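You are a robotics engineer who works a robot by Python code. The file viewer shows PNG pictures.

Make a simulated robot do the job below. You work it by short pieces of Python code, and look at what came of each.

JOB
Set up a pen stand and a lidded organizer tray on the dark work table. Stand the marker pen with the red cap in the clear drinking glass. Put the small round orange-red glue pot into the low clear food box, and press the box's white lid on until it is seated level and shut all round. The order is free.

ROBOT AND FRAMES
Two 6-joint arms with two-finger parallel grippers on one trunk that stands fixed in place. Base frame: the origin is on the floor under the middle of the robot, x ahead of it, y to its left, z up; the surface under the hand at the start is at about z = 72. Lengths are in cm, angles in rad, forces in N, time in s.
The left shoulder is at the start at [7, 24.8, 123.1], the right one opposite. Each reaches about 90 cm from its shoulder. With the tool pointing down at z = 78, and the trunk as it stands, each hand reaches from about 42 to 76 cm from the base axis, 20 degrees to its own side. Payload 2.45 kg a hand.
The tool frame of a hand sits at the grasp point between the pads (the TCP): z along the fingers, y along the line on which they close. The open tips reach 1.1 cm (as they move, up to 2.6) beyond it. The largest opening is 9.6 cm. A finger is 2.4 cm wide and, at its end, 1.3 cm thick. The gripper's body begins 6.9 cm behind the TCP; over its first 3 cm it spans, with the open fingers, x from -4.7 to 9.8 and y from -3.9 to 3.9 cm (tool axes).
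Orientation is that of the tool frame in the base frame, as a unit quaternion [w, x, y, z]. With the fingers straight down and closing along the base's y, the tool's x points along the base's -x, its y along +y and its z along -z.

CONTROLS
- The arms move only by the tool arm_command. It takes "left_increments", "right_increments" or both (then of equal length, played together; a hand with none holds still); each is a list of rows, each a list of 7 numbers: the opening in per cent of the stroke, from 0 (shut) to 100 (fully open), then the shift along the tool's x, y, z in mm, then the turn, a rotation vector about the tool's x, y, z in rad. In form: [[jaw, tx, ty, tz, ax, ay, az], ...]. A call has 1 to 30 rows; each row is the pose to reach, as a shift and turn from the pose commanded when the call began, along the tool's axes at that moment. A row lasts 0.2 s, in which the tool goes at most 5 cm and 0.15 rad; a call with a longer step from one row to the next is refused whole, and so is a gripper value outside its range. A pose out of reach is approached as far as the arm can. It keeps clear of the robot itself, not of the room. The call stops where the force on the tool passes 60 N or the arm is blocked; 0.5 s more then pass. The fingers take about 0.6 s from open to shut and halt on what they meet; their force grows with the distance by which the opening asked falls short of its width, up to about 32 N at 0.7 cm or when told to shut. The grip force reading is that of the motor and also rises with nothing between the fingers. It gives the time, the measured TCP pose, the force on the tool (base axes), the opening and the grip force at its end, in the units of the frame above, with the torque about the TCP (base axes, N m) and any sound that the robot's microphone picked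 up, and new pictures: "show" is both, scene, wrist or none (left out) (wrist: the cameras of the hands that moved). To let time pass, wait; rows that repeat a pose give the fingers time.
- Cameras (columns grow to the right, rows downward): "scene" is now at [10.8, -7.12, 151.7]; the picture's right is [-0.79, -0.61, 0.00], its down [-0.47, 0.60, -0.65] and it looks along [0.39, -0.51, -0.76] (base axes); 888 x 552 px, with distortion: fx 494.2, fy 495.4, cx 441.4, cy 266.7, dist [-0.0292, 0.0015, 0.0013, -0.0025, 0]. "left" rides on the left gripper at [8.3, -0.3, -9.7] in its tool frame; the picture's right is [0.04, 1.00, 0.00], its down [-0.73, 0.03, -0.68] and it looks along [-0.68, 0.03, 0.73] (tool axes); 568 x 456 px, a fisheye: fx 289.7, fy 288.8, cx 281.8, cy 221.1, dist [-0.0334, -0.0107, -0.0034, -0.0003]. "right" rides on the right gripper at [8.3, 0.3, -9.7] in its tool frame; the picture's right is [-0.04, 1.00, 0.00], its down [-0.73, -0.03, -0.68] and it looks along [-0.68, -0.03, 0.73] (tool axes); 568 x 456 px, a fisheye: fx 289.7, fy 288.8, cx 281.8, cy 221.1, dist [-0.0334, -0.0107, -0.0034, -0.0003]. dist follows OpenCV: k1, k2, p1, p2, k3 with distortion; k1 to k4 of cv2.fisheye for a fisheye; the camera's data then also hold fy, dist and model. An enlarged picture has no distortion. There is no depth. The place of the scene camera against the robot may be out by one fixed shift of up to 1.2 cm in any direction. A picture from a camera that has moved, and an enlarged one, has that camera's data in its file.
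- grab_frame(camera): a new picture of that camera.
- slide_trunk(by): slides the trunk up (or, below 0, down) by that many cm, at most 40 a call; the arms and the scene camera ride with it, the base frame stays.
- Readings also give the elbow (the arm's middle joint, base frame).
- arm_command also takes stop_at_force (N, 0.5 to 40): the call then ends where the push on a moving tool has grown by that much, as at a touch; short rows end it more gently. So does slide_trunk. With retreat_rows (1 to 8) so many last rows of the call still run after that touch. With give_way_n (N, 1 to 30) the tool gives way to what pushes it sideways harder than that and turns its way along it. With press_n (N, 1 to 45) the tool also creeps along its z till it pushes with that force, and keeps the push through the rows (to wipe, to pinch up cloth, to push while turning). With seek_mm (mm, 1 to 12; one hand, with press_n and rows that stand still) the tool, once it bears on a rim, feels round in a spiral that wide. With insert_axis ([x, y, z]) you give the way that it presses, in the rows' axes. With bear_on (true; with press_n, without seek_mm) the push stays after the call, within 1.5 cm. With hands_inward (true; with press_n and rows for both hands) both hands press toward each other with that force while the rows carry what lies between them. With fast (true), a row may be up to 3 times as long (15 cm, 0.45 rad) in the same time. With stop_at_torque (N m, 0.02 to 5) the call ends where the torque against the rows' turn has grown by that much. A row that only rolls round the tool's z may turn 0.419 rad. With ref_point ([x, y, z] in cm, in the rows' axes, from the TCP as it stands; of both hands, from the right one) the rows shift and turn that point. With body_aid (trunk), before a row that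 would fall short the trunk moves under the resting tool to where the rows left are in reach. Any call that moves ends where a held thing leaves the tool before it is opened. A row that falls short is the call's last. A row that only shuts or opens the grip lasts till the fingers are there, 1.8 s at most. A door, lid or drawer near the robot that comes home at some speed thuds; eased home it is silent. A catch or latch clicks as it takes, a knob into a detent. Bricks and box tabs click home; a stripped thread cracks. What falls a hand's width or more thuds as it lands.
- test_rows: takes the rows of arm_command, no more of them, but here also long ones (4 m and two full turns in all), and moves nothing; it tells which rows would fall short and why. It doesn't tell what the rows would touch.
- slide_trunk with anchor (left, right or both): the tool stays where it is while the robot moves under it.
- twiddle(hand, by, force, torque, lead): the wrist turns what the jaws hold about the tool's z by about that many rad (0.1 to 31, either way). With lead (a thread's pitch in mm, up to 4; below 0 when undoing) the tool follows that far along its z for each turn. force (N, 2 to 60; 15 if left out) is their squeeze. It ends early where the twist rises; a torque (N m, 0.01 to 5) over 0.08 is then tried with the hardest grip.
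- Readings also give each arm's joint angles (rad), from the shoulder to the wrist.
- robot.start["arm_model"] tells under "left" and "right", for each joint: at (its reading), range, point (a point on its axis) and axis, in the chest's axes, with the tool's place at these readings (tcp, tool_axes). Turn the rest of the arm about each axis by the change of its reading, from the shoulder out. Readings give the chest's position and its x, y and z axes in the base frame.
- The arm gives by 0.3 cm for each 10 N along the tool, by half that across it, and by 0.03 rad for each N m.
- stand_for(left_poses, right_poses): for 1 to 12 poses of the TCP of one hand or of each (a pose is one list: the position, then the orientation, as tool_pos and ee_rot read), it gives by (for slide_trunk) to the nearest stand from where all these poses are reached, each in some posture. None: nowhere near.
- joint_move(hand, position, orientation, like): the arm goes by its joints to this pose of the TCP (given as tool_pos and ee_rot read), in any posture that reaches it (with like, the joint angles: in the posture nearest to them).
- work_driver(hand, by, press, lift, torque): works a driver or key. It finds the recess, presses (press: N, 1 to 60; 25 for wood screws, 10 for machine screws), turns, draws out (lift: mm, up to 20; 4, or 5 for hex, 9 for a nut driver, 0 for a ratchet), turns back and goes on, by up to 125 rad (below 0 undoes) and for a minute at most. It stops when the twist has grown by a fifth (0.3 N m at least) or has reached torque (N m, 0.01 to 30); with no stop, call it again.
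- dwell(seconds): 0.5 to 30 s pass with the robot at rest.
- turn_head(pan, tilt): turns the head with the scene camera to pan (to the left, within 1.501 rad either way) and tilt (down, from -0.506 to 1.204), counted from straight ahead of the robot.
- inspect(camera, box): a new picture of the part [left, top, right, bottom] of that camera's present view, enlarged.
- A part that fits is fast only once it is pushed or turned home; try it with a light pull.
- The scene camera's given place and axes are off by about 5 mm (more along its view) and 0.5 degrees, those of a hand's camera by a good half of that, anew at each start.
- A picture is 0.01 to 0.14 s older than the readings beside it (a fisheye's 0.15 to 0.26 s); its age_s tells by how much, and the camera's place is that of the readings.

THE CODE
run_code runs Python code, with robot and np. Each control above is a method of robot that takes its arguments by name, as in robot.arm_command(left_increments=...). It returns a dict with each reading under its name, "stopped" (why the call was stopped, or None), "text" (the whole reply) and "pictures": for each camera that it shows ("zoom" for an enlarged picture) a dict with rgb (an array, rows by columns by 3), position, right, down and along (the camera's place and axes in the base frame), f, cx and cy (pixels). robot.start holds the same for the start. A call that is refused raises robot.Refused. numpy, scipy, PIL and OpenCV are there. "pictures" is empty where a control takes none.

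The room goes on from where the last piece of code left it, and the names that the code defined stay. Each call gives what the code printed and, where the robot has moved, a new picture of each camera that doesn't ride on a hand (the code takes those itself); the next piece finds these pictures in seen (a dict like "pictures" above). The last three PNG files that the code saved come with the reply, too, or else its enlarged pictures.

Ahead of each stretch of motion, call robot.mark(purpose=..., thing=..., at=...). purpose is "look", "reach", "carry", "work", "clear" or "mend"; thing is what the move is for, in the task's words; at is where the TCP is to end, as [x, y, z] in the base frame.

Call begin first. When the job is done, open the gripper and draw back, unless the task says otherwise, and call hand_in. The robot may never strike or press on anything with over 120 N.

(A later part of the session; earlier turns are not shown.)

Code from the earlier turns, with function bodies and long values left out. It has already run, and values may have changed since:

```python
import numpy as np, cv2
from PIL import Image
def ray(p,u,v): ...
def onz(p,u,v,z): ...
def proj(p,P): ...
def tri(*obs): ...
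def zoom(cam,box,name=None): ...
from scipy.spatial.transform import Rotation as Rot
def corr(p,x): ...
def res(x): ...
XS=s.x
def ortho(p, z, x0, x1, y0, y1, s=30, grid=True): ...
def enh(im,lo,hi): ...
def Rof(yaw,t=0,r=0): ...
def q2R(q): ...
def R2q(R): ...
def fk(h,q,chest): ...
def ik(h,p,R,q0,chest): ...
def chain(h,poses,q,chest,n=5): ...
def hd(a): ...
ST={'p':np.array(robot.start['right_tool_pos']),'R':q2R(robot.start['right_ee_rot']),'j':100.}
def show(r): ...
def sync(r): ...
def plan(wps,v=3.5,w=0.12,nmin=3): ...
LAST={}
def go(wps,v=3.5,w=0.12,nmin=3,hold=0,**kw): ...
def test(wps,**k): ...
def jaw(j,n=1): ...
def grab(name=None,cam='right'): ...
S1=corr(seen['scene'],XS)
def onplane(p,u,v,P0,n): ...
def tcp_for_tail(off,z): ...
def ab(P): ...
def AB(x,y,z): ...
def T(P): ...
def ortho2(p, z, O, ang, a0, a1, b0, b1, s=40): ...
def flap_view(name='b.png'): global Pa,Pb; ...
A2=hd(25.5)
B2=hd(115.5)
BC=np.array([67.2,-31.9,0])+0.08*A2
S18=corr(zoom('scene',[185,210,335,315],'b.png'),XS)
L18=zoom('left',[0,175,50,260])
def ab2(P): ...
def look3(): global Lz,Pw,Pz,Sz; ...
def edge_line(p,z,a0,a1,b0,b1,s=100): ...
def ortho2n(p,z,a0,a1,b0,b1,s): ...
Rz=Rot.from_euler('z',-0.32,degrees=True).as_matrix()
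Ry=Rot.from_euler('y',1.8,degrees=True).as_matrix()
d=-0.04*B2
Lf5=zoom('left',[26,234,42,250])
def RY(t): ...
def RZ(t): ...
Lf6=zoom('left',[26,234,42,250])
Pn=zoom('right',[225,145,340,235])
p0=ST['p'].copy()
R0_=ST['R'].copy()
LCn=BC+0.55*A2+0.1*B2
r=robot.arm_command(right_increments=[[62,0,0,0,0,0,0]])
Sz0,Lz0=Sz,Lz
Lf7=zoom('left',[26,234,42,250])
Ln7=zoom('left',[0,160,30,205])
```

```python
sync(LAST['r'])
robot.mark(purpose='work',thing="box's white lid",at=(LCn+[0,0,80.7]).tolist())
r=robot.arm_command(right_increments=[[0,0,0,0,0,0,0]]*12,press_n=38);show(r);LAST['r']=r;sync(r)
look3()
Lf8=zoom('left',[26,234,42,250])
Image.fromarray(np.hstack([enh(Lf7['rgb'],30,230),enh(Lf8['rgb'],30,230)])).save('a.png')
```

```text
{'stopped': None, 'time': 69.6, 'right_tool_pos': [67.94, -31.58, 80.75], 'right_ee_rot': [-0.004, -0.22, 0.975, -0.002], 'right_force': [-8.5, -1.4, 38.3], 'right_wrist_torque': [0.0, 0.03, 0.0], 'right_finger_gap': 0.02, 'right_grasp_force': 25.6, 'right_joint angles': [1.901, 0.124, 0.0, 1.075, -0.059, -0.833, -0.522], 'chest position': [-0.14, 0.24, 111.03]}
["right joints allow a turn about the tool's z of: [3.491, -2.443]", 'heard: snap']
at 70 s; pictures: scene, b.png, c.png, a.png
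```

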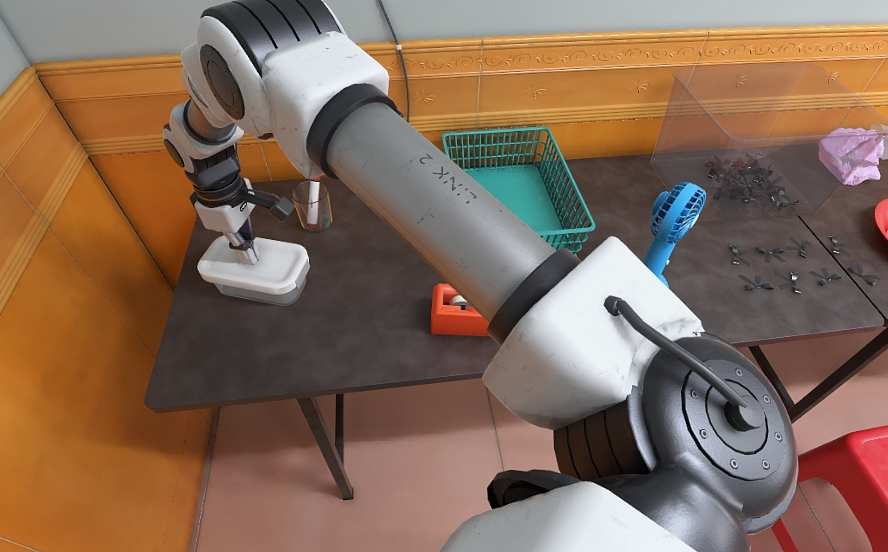

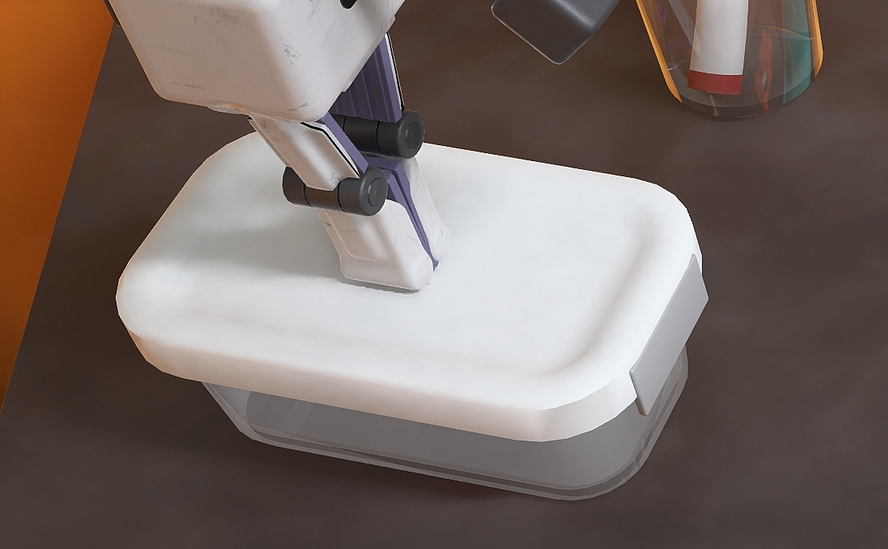

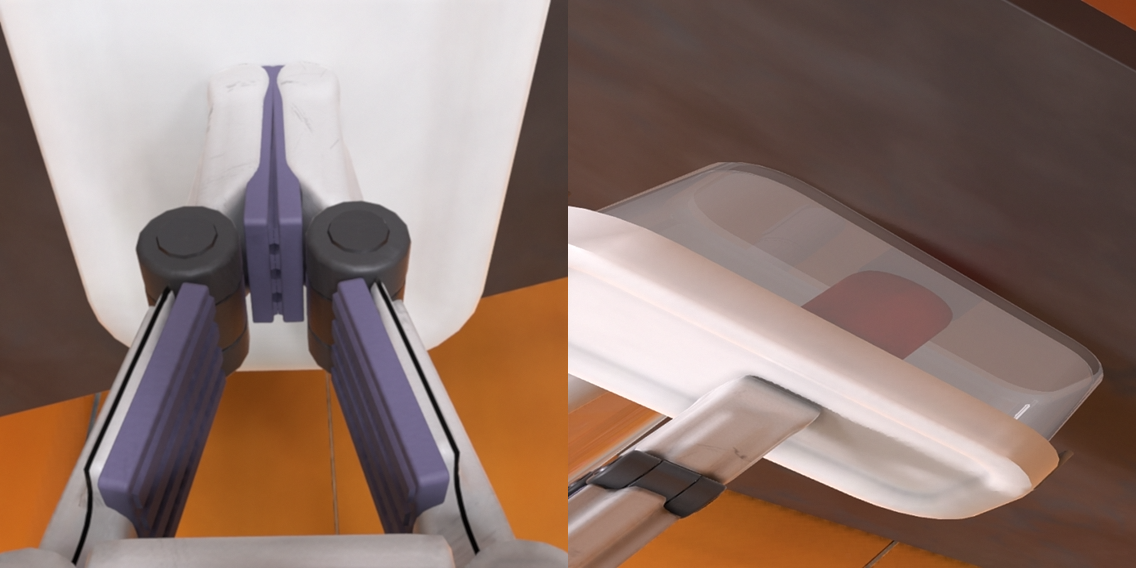

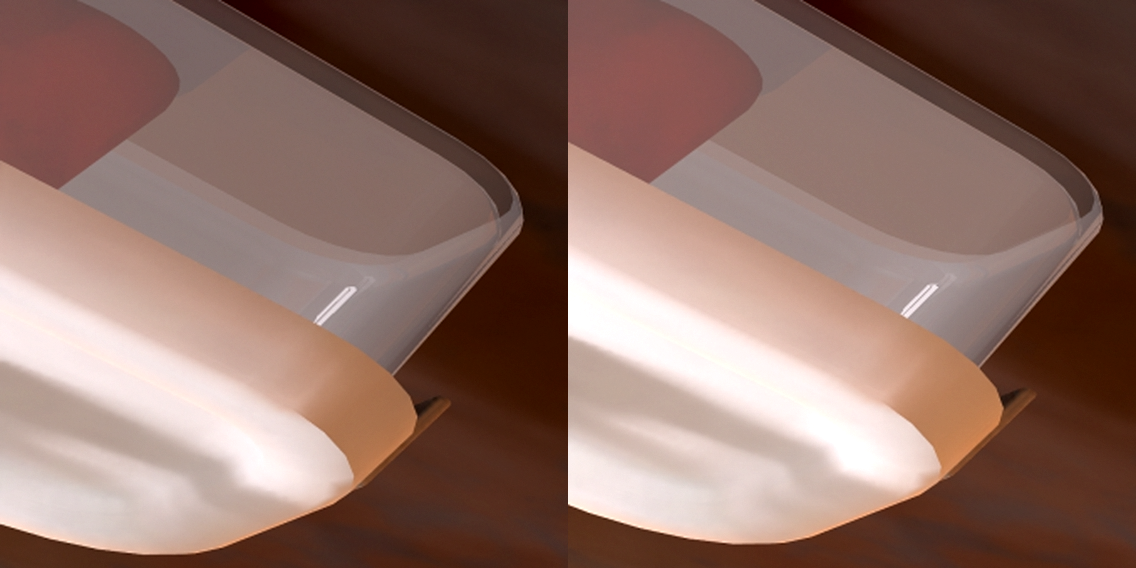

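```python
p0=ST['p'].copy()
hov=LCn-10.3*A2+[0,0,84.5]
robot.mark(purpose='clear',thing="box's white lid",at=hov.tolist())
r=go([(p0+[0,0,3.5],ST['R'],5),(hov,Rof(25.5),62)],v=2.2,hold=1);sync(r)
look3()
Lf9=zoom('left',[26,234,42,250]);Ln9=zoom('left',[0,160,30,205]);Pn=zoom('right',[190,110,380,300])
Image.fromarray(np.hstack([enh(Lf9['rgb'],30,230),Pn['rgb']])).save('a.png')
for nm,S_,L_ in(('before',Sz0,Lz0),('after',Sz,Lz)):
    print(nm,'scene near bot',edge_line(S_,77.0,-4.5,5.5,4.5,5.6),'| far top',edge_line(S_,78.42,2,5.5,-5.3,-4.2),'| left near bot',edge_line(L_,77.0,-4,5.5,4.2,6.5))
```

```text
{'stopped': None, 'time': 71.8, 'right_tool_pos': [58.3, -35.94, 82.75], 'right_ee_rot': [-0.001, -0.222, 0.975, 0.003], 'right_force': [0.5, 0.5, 0.2], 'right_wrist_torque': [0.01, -0.03, 0.03], 'right_finger_gap': 5.92, 'right_grasp_force': 0.0, 'right_joint angles': [2.154, 0.283, 0.0, 1.587, -0.279, -0.569, -0.447], 'chest position': [0.38, -0.02, 111.04]}
["right joints allow a turn about the tool's z of: [3.316, -2.443]"]
rows 10 pos err [-0.13  0.03 -1.75] rot err [0.005 0.003 0.003]
before scene near bot ang 0.00 b0 4.815 res 0.000 | far top ang 9.85 b0 -5.308 res 0.098 | left near bot ang 0.03 b0 4.838 res 0.004
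after scene near bot ang 0.17 b0 4.954 res 0.002 | far top ang 0.12 b0 -4.802 res 0.002 | left near bot ang 0.17 b0 5.382 res 0.004
at 72 s; pictures: scene, b.png, c.png, a.png
```

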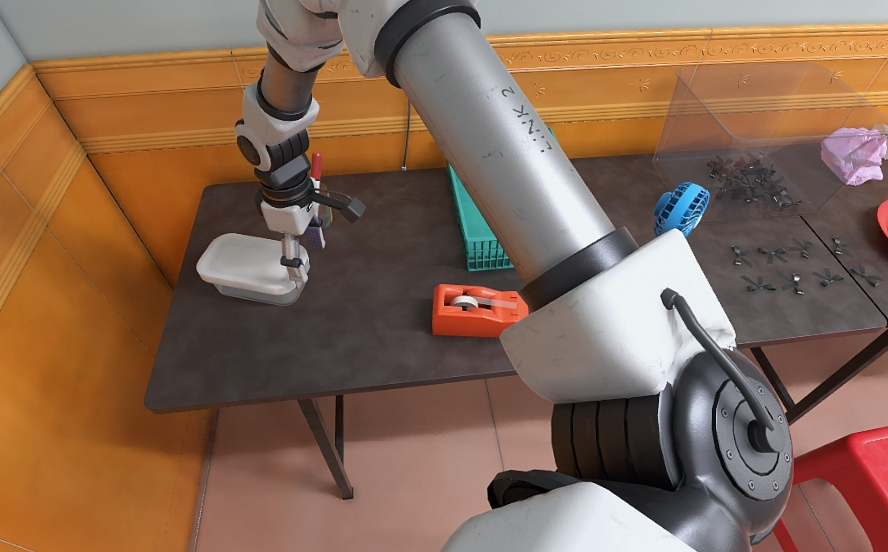

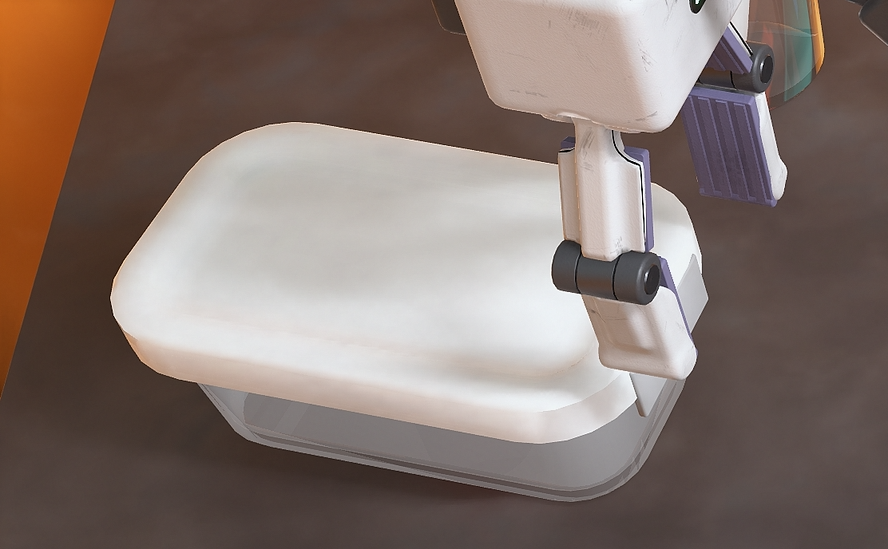

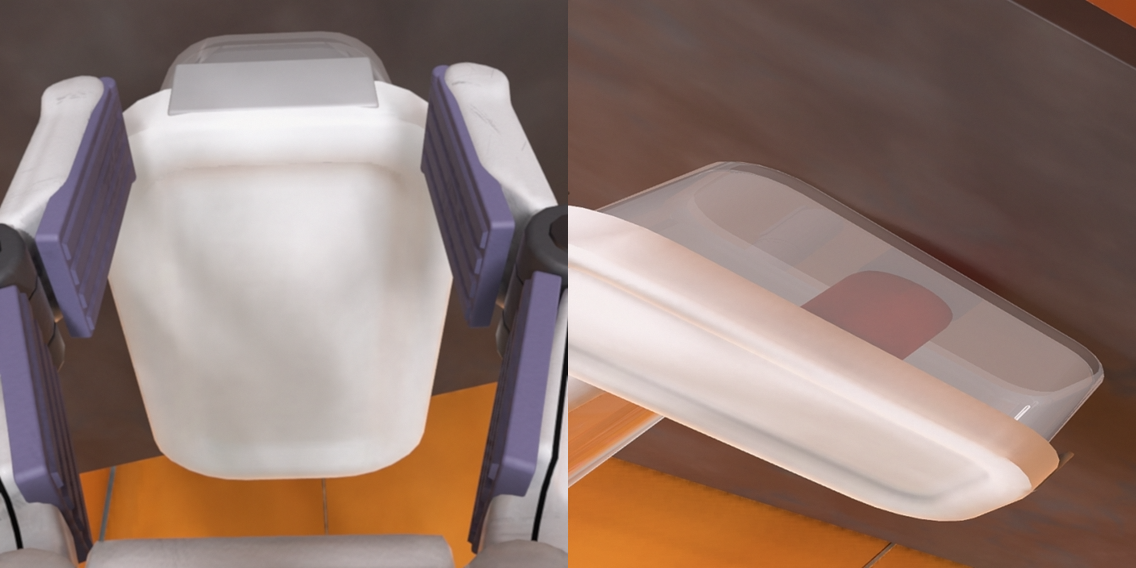

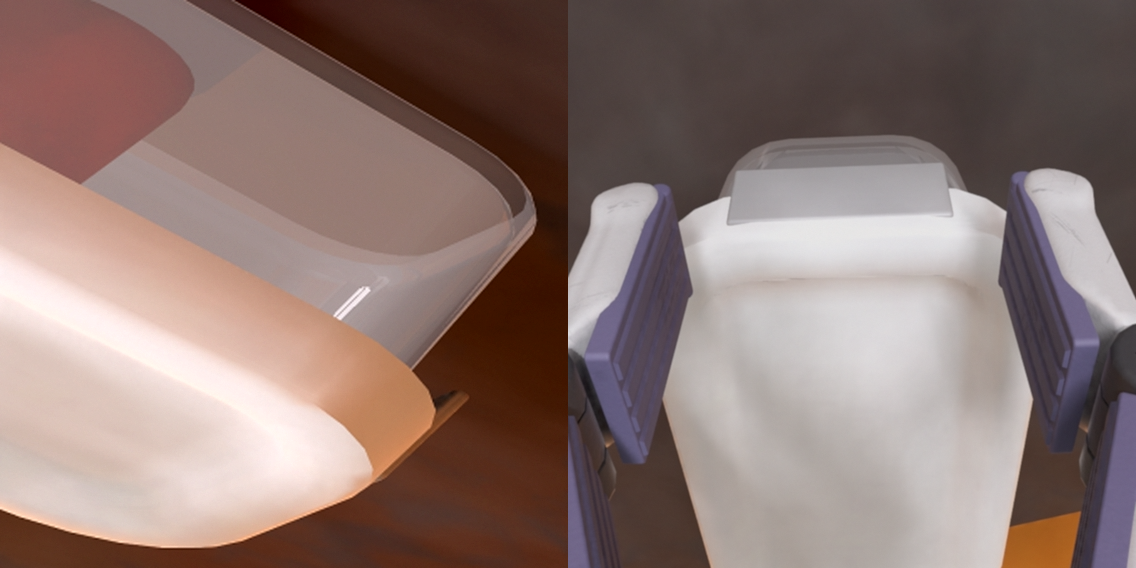

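```python
for o in ([(Pn,160,223),(Sz,696,254)],[(Pn,385,216),(Sz,632,374)],[(Pn,168,170),(Sz,709,298)],[(Pn,376,163),(Sz,645,416)]):
    X,e=tri(*o);print(ab2(X),e)
print('wrist sides',edge_line(Pz,78.25,0,6,-5.4,-4.2),'|',edge_line(Pz,78.25,0,6,4.3,5.6))
print('scene far top',edge_line(Sz,78.25,2,5.5,-5.5,-4.2),'left far top',edge_line(Lz,78.25,-2,5.5,-6.5,-3.9))
end=np.array([48,-44,97.])
robot.mark(purpose='clear',thing="box's white lid",at=end.tolist())
r=go([(ST['p']+[-2,-1.2,5],Rof(25.5),80),(end,Rof(25.5),100)],v=3.5,hold=1)
SE=robot.grab_frame(camera='scene')['pictures']['scene']
z=zoom('scene',[180,135,400,320],'a.png')
PE=grab('b.png')
Image.fromarray(np.vstack([S1['rgb'][100:420,140:888],SE['rgb'][100:420,140:888]])).save('c.png')
```

```text
[-8.   -2.46 77.99] [0.07, 0.07]
[-8.03  2.54 78.09] [0.07, 0.07]
[-8.04 -2.46 75.85] [0.11, 0.11]
[-8.05  2.56 76.  ] [0.14, 0.14]
wrist sides ang -0.00 b0 -4.935 res 0.000 | ang -0.05 b0 5.006 res 0.001
scene far top ang 0.12 b0 -4.942 res 0.002 left far top ang 0.10 b0 -5.288 res 0.003
{'stopped': None, 'time': 74.1, 'right_tool_pos': [48.26, -44.2, 97.12], 'right_ee_rot': [-0.001, -0.221, 0.975, 0.0], 'right_force': [0.1, -0.3, 0.2], 'right_wrist_torque': [0.0, 0.01, -0.01], 'right_finger_gap': 9.43, 'right_grasp_force': 0.0, 'right_joint angles': [2.688, 0.67, 0.0, 1.892, -0.819, -0.876, -0.183], 'chest position': [0.37, -0.11, 111.12]}
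["right joints allow a turn about the tool's z of: [3.142, -2.793]"]
rows 9 pos err [ 0.26 -0.2   0.12] rot err [-0.     0.002  0.001]
at 74 s; pictures: scene, a.png, b.png, c.png
```

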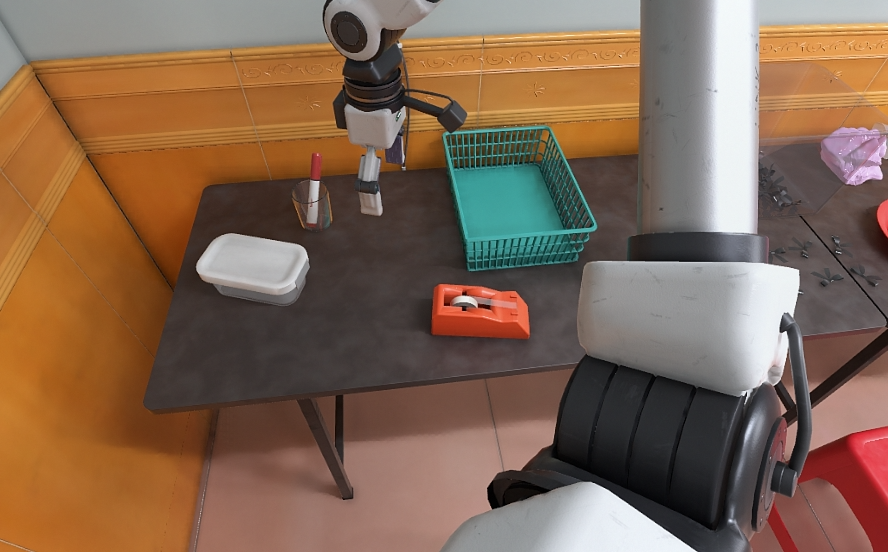

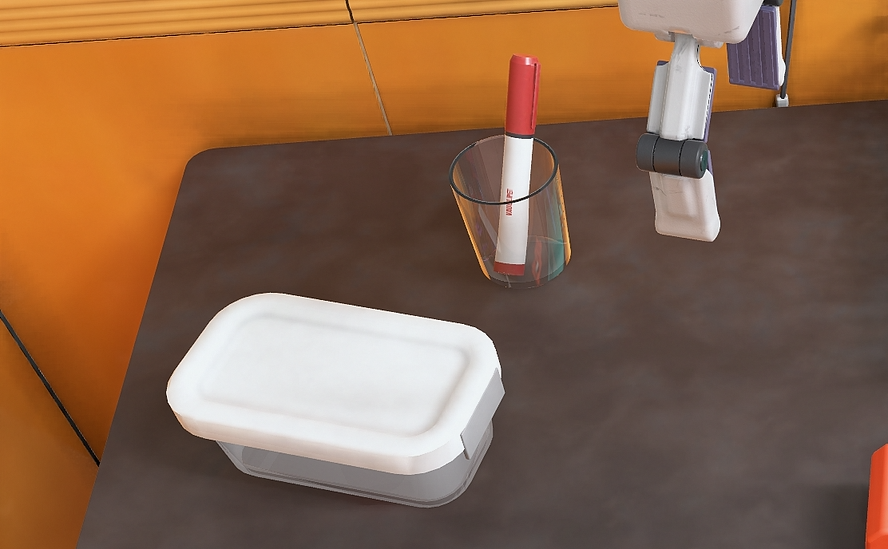

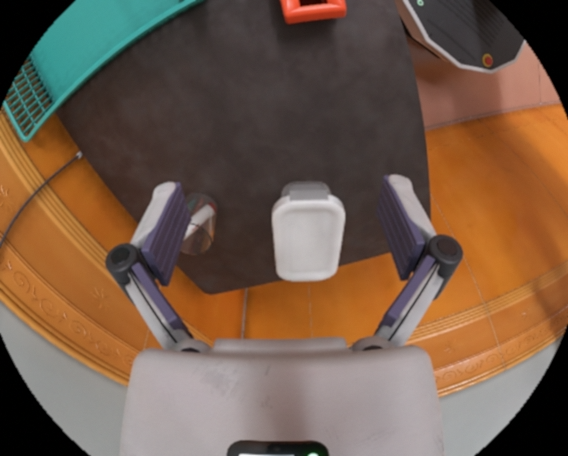

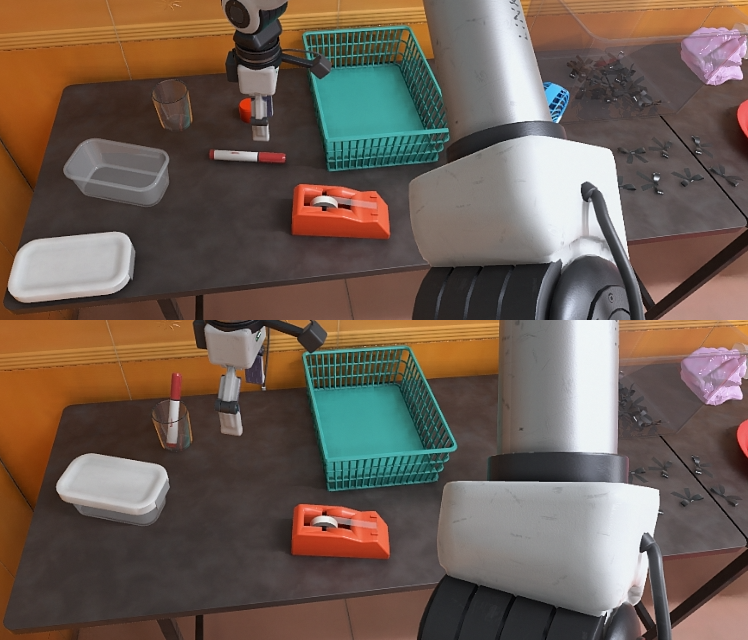

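```python
Sz2=corr(zoom('scene',[185,210,335,315]),XS);Lz2=zoom('left',[0,175,50,260],'a.png')
def b0(p,z,a0,a1,lo,hi):
    s=edge_line(p,z,a0,a1,lo,hi).split();return float(s[3])+np.radians(float(s[1]))*3.5,float(s[1]),float(s[5])
def solve(S_,L_,z,aS,aL,lo,hi,loL,hiL):
    bs,angs,rs=b0(S_,z,*aS,lo,hi);bl,angl,rl=b0(L_,z,*aL,loL,hiL)
    cs,cl=ab2(S_['position']),ab2(L_['position'])
    ks=(cs[1]-bs)/(cs[2]-z);kl=(cl[1]-bl)/(cl[2]-z);d=(bs-bl)/(kl-ks)
    return 'b %.2f z %.2f  angs %.2f %.2f res %.3f %.3f'%(bs+ks*d,z+d,angs,angl,rs,rl)
print('held level: near bot',solve(S18,L18,79.55,(-4,5),(-4,5),4.5,5.3,4.7,5.9),'|| far top',solve(S18,L18,80.97,(2,5.3),(-2,5),-5.3,-4.3,-5.8,-3.9))
print('final:      near bot',solve(Sz2,Lz2,76.9,(-4,5.5),(-4,5.5),4.5,5.4,4.5,5.9),'|| far top',solve(Sz2,Lz2,78.32,(-4,5.5),(-2,5.5),-5.4,-4.3,-6,-4.2))
```

```text
held level: near bot b 4.74 z 79.29  angs 0.11 0.39 res 0.002 0.004 || far top b -4.83 z 80.94  angs 0.16 0.37 res 0.003 0.004
final:      near bot b 4.81 z 76.77  angs 0.16 0.12 res 0.003 0.004 || far top b -4.73 z 78.49  angs 0.16 0.13 res 0.003 0.003
at 74 s; pictures: a.png
```

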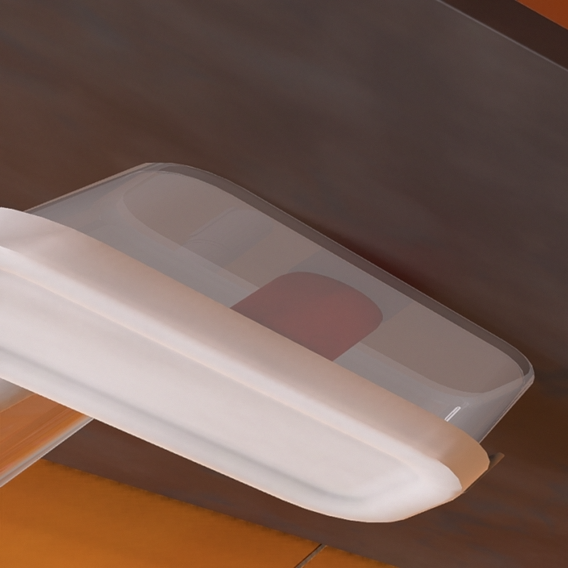

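Request:
hand_in()

```text
Handed in.
```

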